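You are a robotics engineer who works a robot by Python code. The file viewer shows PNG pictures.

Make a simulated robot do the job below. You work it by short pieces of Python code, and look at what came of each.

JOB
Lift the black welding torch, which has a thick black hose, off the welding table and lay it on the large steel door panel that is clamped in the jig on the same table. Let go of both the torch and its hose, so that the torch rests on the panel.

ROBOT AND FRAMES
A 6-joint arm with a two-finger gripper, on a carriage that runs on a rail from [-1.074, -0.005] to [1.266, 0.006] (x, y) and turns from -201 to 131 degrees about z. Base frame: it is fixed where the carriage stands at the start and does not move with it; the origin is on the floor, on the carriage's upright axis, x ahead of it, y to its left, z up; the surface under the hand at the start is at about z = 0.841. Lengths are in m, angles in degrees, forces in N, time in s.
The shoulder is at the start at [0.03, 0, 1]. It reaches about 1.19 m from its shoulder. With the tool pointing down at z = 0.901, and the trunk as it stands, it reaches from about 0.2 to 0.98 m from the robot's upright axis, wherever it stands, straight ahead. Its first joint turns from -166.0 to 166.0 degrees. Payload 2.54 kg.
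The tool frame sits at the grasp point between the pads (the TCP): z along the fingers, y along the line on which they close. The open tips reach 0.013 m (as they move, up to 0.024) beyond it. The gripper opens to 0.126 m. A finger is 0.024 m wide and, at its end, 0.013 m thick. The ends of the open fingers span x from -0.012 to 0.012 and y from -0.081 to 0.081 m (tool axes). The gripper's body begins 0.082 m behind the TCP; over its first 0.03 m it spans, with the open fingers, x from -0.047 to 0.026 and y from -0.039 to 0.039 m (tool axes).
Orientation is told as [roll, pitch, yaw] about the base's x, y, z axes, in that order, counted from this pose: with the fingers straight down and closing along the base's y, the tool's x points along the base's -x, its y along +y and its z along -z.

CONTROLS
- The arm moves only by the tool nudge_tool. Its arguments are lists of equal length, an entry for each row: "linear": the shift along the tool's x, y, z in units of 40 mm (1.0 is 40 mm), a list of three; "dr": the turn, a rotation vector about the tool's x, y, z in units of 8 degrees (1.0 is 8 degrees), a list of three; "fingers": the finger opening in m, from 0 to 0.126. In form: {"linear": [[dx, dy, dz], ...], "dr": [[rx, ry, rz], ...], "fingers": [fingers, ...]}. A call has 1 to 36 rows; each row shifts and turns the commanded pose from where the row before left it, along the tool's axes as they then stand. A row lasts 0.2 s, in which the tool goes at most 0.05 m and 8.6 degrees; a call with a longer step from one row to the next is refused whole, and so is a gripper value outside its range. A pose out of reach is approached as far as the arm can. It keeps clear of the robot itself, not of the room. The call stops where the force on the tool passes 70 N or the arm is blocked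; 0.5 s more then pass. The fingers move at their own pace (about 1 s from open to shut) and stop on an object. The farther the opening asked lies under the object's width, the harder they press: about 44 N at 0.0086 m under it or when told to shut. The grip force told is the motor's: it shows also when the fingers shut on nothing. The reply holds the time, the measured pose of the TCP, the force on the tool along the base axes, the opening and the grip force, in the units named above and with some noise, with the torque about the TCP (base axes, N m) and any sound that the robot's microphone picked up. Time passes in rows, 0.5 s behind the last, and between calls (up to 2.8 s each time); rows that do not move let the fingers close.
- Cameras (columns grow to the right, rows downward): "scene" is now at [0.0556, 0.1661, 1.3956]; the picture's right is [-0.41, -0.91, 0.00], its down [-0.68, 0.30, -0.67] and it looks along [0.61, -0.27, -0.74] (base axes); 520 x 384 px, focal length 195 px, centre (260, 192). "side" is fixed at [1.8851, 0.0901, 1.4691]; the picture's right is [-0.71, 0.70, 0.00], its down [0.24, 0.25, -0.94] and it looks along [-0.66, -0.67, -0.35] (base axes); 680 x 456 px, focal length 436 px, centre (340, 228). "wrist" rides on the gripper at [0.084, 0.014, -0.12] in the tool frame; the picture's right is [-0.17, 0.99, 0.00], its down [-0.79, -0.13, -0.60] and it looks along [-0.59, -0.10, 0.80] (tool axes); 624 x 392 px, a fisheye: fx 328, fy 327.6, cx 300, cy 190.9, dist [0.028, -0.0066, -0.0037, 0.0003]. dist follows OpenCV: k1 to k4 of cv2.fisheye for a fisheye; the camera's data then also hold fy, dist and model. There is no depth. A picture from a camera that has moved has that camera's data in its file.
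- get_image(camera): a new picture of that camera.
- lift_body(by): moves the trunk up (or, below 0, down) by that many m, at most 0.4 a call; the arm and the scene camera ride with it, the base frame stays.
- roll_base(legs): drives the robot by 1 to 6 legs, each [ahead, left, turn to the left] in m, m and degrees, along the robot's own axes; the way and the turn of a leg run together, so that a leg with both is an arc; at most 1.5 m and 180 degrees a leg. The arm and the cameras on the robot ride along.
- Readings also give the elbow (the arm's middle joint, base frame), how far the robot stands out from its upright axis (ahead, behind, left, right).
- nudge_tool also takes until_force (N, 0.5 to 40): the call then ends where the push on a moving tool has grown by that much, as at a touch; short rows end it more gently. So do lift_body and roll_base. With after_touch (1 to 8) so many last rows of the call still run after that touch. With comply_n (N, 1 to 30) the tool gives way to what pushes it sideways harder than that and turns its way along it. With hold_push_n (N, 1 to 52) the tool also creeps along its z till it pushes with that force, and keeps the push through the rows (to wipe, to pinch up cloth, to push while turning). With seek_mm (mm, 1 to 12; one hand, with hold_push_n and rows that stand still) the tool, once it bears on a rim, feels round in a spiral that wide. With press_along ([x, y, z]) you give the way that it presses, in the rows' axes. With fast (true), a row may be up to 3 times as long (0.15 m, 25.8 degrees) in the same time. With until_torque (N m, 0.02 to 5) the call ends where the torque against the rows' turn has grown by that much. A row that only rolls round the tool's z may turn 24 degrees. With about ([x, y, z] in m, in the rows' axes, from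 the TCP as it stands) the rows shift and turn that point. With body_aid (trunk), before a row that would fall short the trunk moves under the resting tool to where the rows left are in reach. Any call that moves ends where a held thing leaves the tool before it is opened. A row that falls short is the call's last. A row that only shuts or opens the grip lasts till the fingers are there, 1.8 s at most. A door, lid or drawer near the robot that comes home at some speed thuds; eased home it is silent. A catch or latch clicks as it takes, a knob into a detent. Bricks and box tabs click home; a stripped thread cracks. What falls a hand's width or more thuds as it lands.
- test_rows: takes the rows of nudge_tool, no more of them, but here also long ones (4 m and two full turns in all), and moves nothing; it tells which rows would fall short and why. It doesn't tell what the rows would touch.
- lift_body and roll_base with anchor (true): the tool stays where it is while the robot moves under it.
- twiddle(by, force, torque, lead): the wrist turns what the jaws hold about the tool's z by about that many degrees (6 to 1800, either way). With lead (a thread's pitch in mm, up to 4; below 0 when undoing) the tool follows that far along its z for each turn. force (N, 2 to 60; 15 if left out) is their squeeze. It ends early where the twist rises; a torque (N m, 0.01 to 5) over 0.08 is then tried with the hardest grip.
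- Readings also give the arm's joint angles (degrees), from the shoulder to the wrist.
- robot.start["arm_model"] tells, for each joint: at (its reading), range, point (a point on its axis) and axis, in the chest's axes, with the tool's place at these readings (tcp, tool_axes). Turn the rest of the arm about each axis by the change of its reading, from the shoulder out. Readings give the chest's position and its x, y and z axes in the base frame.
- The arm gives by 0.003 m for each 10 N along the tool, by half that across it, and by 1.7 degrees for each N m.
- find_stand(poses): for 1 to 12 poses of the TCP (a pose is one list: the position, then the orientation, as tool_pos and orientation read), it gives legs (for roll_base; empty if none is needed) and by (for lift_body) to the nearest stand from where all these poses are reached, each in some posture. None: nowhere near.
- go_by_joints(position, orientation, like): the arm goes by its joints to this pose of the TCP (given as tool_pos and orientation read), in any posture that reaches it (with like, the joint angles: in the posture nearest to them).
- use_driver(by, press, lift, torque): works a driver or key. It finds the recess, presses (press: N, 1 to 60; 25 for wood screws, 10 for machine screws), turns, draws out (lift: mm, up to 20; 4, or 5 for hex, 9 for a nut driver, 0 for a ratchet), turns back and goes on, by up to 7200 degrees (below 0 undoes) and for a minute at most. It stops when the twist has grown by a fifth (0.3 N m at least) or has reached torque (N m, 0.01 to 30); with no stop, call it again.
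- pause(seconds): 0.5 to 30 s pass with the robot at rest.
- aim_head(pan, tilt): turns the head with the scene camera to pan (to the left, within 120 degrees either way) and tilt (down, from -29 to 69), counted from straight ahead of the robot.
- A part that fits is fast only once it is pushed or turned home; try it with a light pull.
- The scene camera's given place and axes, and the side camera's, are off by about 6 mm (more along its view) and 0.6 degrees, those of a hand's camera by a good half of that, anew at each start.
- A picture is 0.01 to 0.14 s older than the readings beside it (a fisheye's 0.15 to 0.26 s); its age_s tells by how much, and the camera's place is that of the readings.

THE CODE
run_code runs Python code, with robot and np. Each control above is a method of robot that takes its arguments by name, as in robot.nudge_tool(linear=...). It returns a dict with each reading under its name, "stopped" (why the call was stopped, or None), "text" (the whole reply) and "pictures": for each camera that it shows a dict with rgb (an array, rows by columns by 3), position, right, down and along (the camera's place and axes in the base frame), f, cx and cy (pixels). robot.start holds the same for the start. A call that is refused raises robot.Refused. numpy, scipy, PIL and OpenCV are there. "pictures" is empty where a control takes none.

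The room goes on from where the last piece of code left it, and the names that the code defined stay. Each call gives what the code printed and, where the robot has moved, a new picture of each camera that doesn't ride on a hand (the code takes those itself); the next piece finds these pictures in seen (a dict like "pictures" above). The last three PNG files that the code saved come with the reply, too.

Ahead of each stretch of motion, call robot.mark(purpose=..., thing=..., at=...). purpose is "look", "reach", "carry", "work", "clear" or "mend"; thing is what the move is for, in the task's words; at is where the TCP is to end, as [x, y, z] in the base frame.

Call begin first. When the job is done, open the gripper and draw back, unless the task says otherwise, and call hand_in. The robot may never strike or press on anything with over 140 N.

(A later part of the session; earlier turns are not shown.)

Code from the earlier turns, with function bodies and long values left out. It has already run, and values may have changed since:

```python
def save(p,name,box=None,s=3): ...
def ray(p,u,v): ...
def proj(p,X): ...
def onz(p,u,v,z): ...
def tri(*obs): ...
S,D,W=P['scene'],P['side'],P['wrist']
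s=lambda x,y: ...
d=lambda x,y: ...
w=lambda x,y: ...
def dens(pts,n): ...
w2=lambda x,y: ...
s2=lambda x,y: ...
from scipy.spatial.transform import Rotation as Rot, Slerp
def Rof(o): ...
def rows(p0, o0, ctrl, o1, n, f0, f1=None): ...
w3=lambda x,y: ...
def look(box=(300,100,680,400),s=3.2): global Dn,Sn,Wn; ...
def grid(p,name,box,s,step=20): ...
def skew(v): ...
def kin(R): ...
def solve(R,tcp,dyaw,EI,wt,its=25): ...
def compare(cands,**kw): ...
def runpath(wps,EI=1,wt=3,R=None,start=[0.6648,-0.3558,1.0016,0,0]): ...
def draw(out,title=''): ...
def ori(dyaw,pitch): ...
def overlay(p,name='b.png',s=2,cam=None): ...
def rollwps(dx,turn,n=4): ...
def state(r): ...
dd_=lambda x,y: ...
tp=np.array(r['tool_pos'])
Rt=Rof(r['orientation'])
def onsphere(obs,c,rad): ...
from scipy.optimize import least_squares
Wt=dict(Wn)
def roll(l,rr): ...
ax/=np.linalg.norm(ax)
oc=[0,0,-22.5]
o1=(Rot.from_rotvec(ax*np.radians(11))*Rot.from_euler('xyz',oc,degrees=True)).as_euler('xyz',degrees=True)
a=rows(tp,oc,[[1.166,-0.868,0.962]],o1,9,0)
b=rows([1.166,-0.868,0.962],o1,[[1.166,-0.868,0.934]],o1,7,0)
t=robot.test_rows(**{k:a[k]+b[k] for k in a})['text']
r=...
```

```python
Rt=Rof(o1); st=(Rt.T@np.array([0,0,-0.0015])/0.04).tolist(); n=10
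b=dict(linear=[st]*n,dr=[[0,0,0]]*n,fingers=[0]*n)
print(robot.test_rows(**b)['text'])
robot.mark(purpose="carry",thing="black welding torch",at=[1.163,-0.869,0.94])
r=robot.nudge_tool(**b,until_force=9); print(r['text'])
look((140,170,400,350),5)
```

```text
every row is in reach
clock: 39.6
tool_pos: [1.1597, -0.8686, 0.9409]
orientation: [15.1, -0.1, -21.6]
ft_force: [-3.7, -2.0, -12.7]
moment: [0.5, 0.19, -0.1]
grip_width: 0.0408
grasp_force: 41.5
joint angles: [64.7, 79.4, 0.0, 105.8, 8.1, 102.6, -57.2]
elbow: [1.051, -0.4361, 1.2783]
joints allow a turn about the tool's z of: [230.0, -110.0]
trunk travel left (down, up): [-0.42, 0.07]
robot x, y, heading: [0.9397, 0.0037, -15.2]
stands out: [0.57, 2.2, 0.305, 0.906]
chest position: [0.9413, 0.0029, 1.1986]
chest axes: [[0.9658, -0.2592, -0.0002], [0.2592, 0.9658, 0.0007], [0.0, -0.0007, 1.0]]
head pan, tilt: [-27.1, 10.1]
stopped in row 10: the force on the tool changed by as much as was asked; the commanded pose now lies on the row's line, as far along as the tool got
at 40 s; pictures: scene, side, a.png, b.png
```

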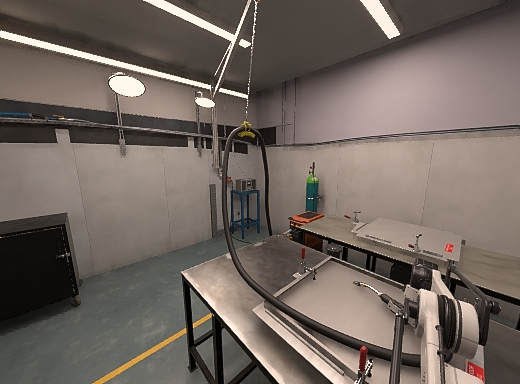

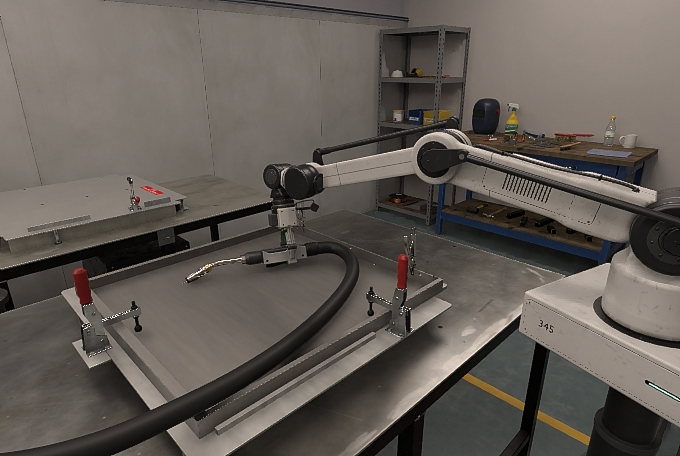

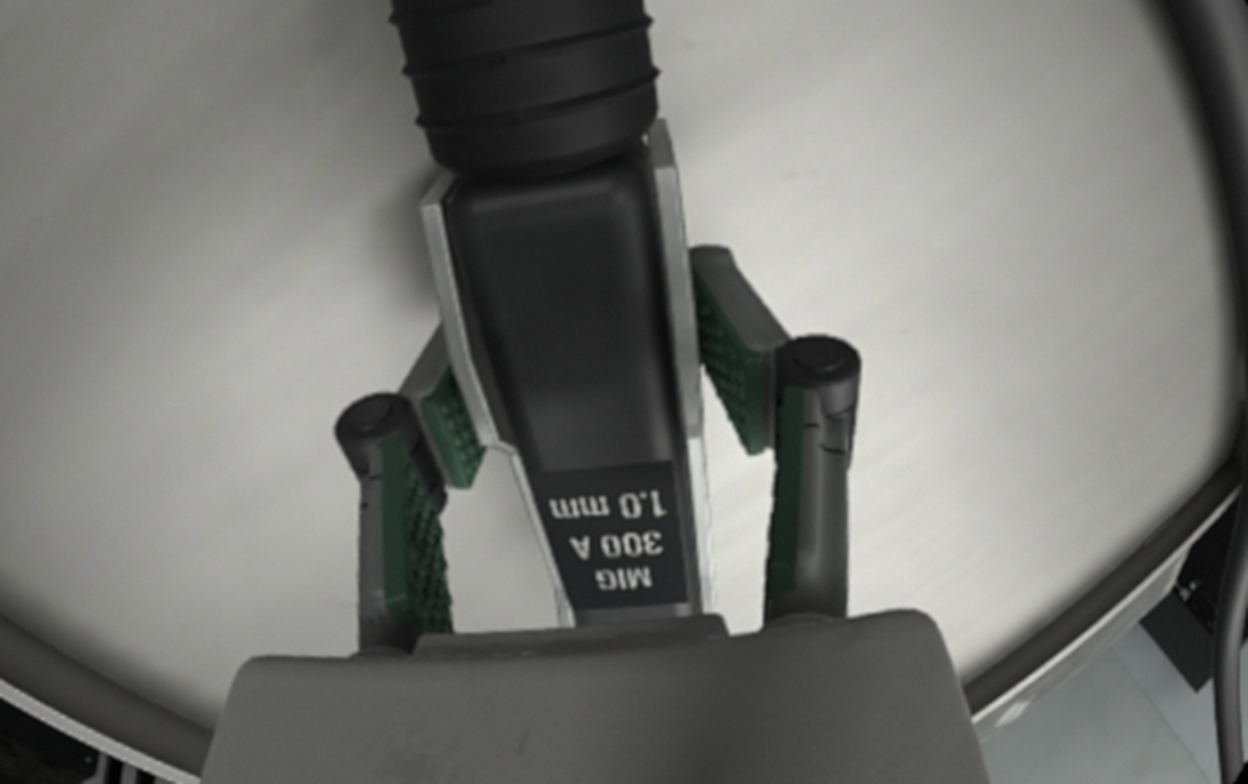

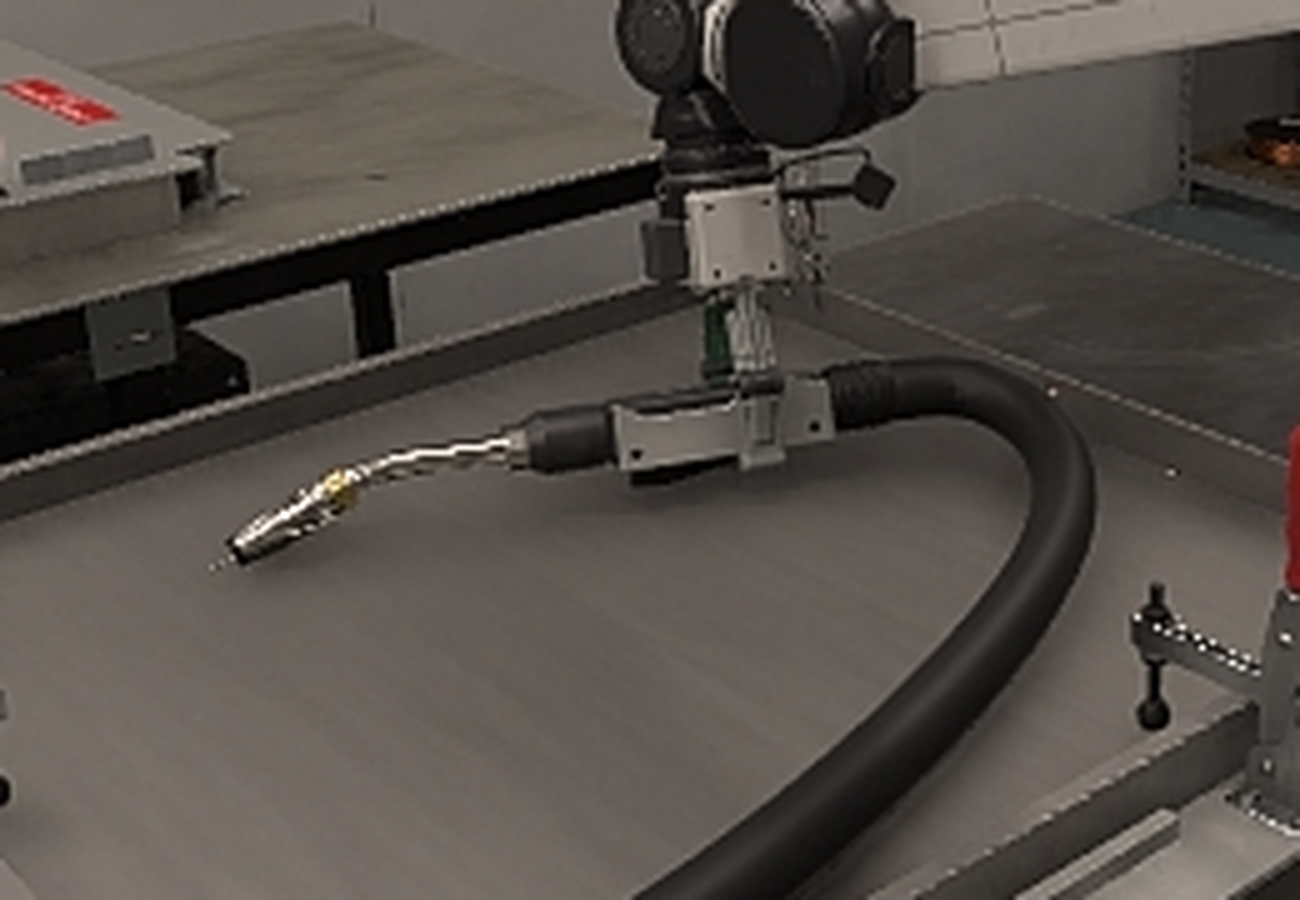

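```python
robot.mark(purpose="clear",thing="black welding torch",at=[1.16,-0.869,0.944])
fi=[0.034,0.038,0.042,0.046,0.050,0.055,0.062,0.070,0.080,0.090]
up=lambda dz:(Rt.T@np.array([0,0,dz])/0.04).tolist()
r=robot.nudge_tool(linear=[up(0)]*6+[up(0.001)]*4,dr=[[0,0,0]]*10,fingers=fi); print(r['text'])
look((140,170,400,350),5)
```

```text
clock: 43.7
tool_pos: [1.1613, -0.8692, 0.943]
orientation: [13.9, -0.5, -21.5]
ft_force: [-0.5, 0.8, 0.4]
moment: [0.02, 0.0, 0.03]
grip_width: 0.0887
grasp_force: 0.0
joint angles: [64.5, 78.2, 0.0, 106.7, 7.8, 101.5, -57.4]
elbow: [1.0504, -0.4351, 1.2919]
joints allow a turn about the tool's z of: [230.0, -110.0]
trunk travel left (down, up): [-0.42, 0.07]
robot x, y, heading: [0.9397, 0.0037, -15.2]
stands out: [0.57, 2.2, 0.306, 0.9]
chest position: [0.942, 0.005, 1.1997]
chest axes: [[0.9658, -0.2593, 0.0], [0.2593, 0.9658, 0.0], [0.0, -0.0001, 1.0]]
head pan, tilt: [-27.1, 10.1]
at 44 s; pictures: scene, side, a.png, b.png
```

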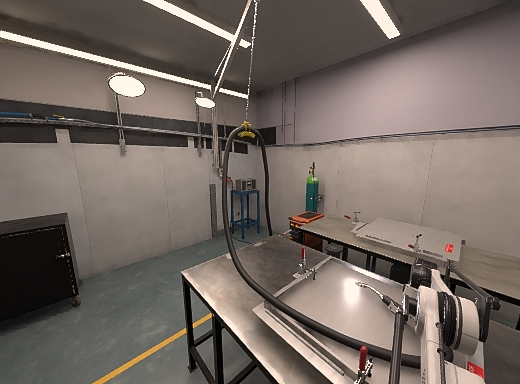

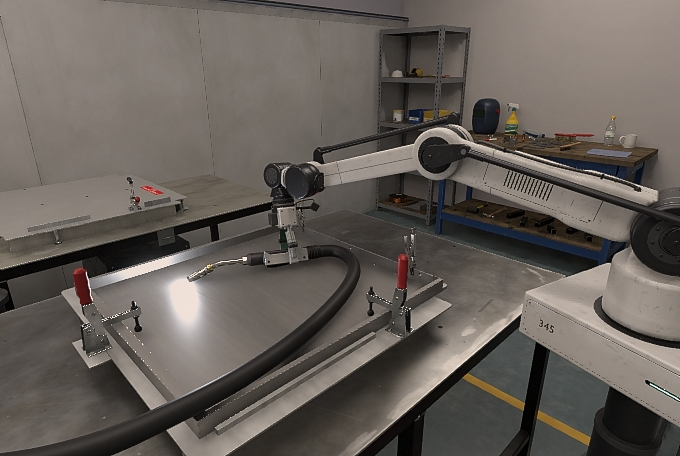

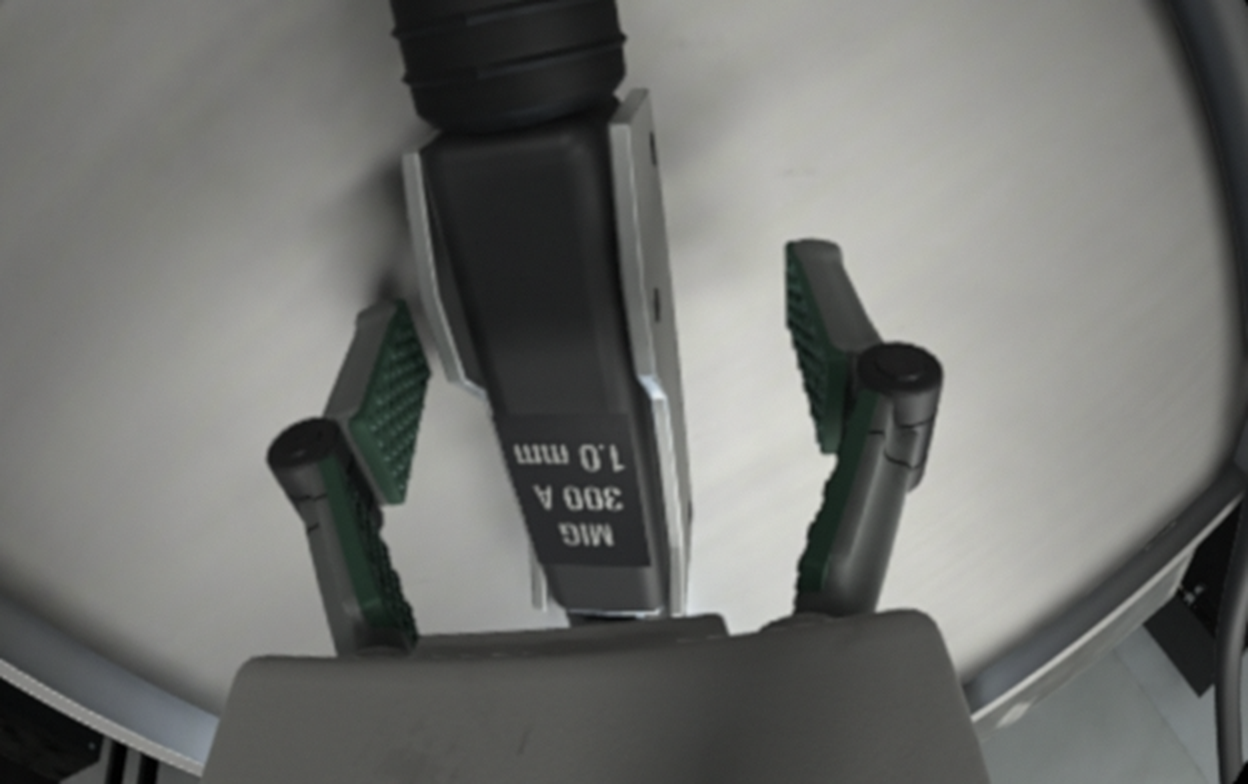

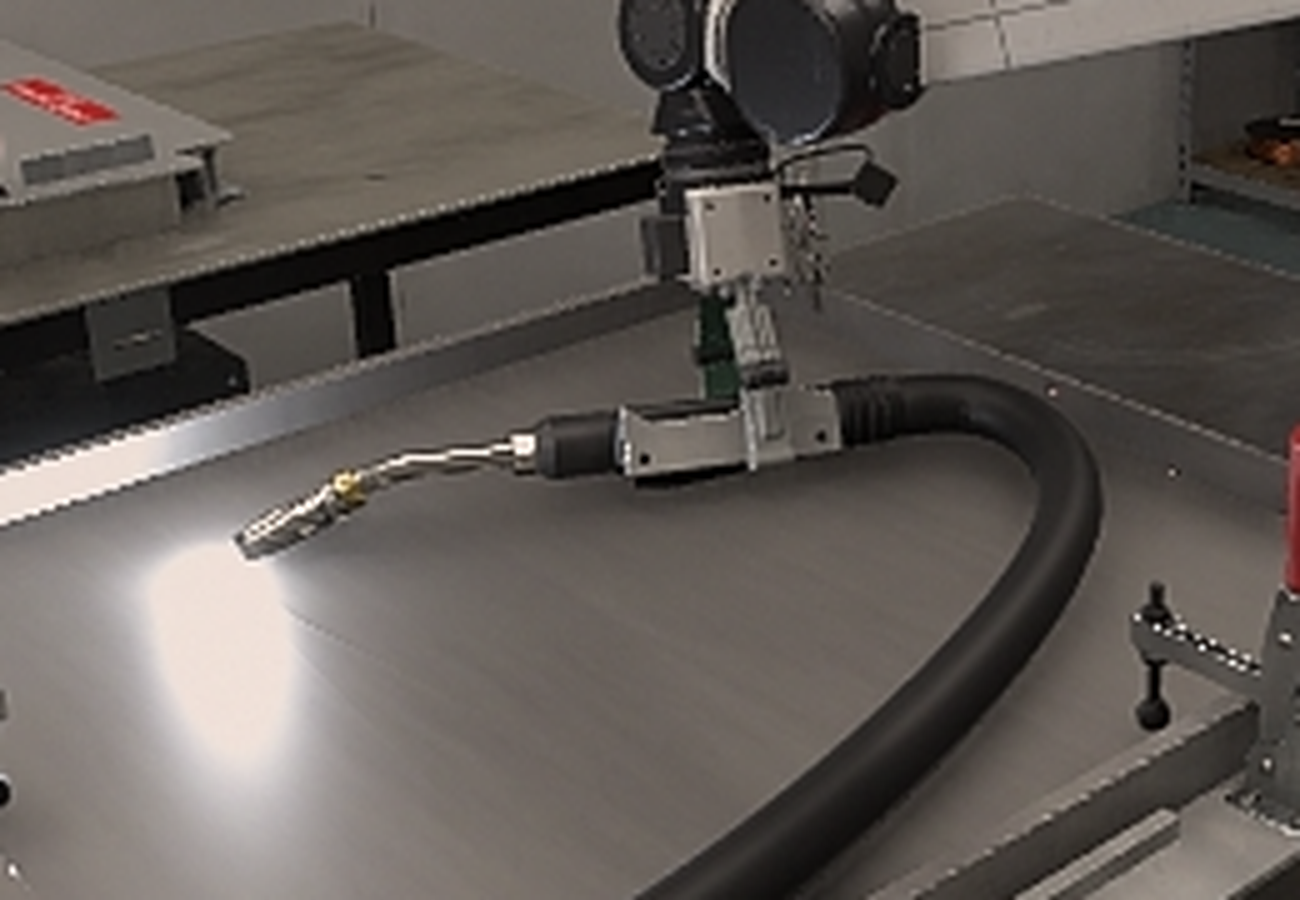

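```python
Drel=Dn
p0=np.array(r['tool_pos']); end=[1.12,-0.78,1.19]
a=rows(p0,r['orientation'],[p0+[-0.004,-0.010,0.08],p0+[-0.003,-0.006,0.17],end],[0,0,-21.5],13,0.09)
a['fingers']=[float(x) for x in np.interp(range(13),[0,1,6],[0.09,0.09,0.12])]
t=robot.test_rows(**a)['text']; print(t)
if 'every row' in t:
    robot.mark(purpose="clear",thing="black welding torch",at=end)
    r=robot.nudge_tool(**a); print(r['text'])
    look((40,170,480,450),3)
    df=np.abs(np.asarray(Dn['rgb']).astype(float)*0.5+np.asarray(D['rgb']).astype(float)*0.5)
    save(dict(rgb=df),'c.png',None,2)
```

```text
every row is in reach
clock: 46.7
tool_pos: [1.1215, -0.7812, 1.1895]
orientation: [0.1, 0.1, -21.4]
ft_force: [0.5, 0.8, 0.2]
moment: [0.04, 0.01, 0.02]
grip_width: 0.1188
grasp_force: 0.0
joint angles: [64.0, 41.2, 0.0, 105.6, 0.0, 90.0, -57.6]
elbow: [1.0267, -0.2945, 1.5346]
joints allow a turn about the tool's z of: [230.0, -110.0]
trunk travel left (down, up): [-0.42, 0.07]
robot x, y, heading: [0.9397, 0.0037, -15.2]
stands out: [0.57, 2.2, 0.306, 0.79]
chest position: [0.942, 0.0052, 1.1997]
chest axes: [[0.9658, -0.2593, 0.0], [0.2593, 0.9658, -0.0001], [0.0, 0.0001, 1.0]]
head pan, tilt: [-27.1, 10.1]
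at 47 s; pictures: scene, side, a.png, b.png, c.png
```

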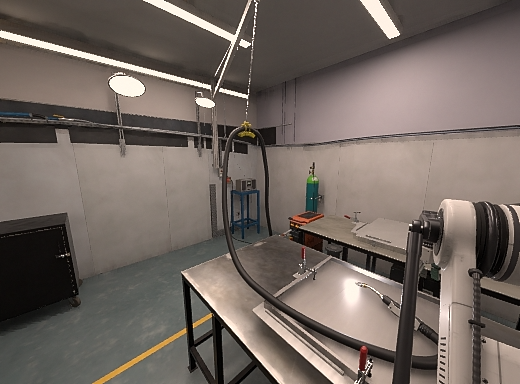

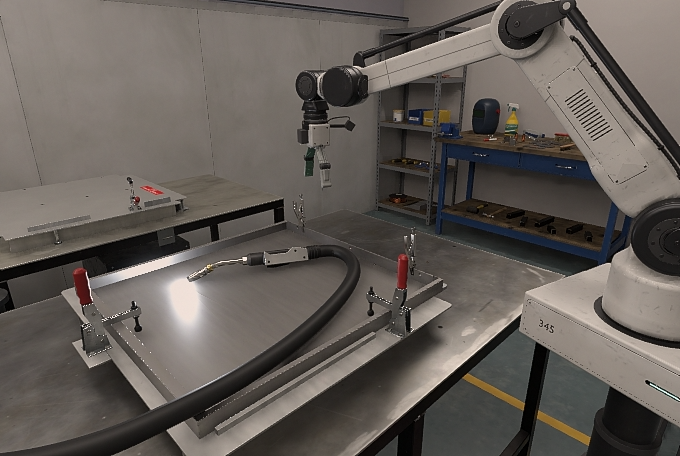

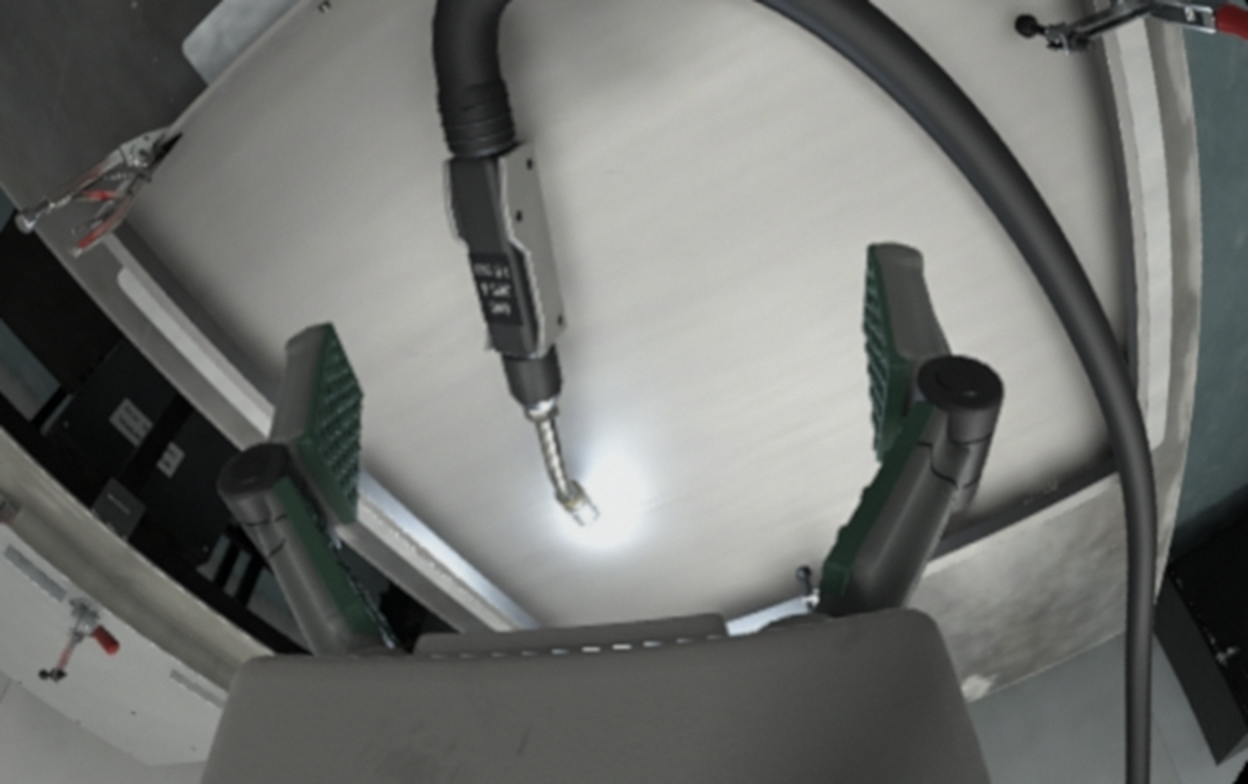

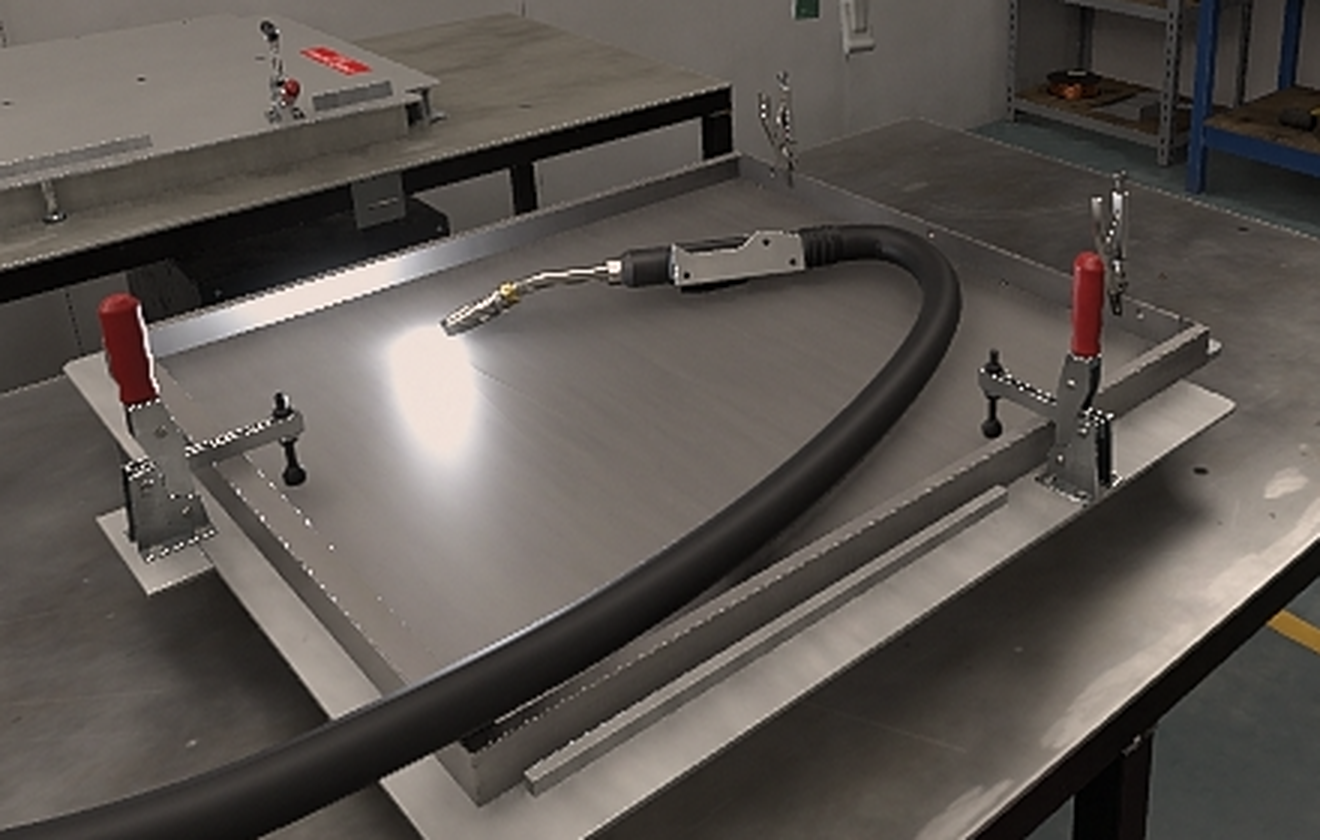

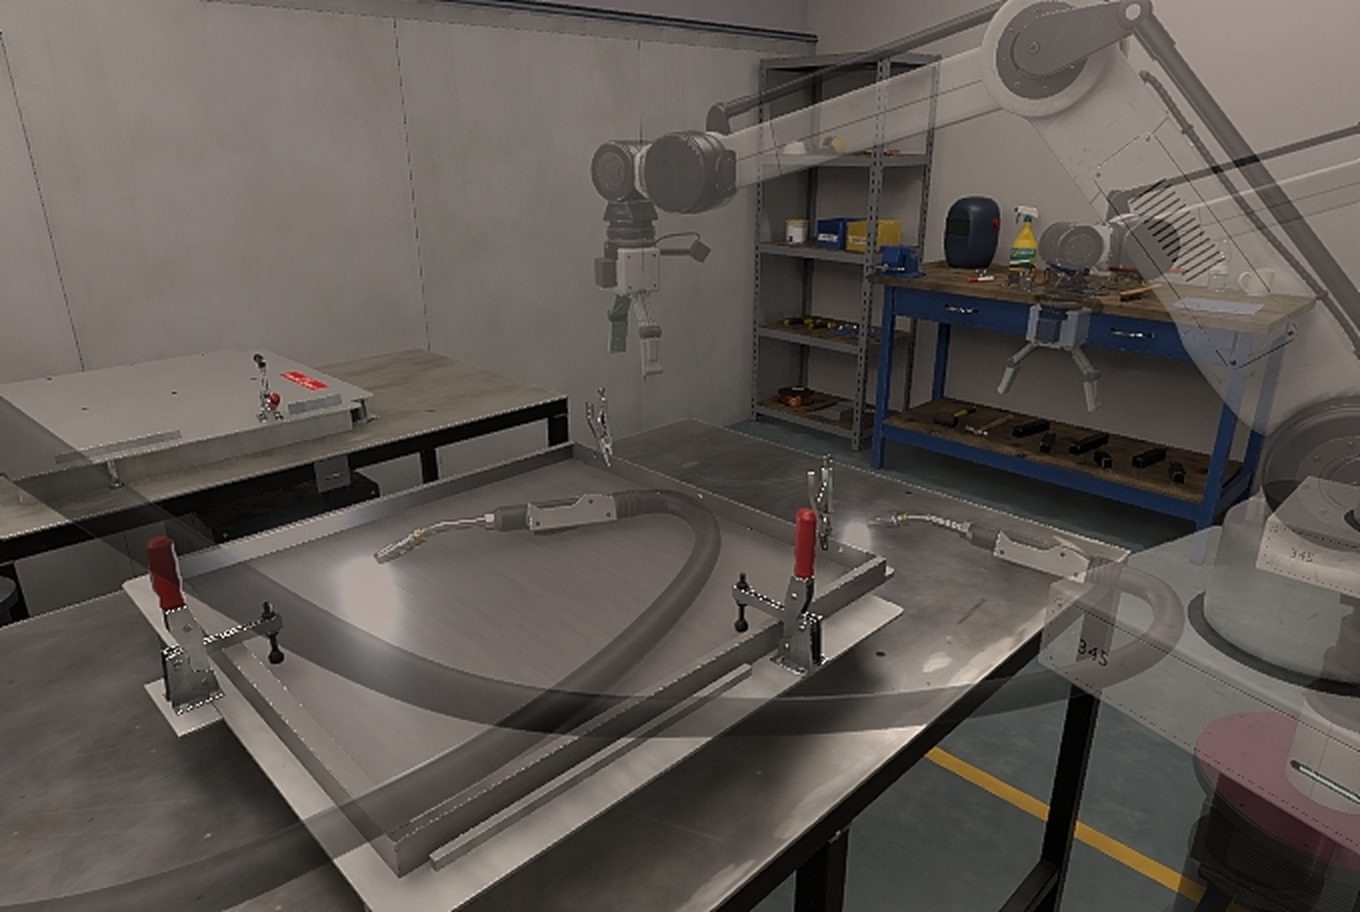

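Request:
hand_in()

```text
Handed in.
```

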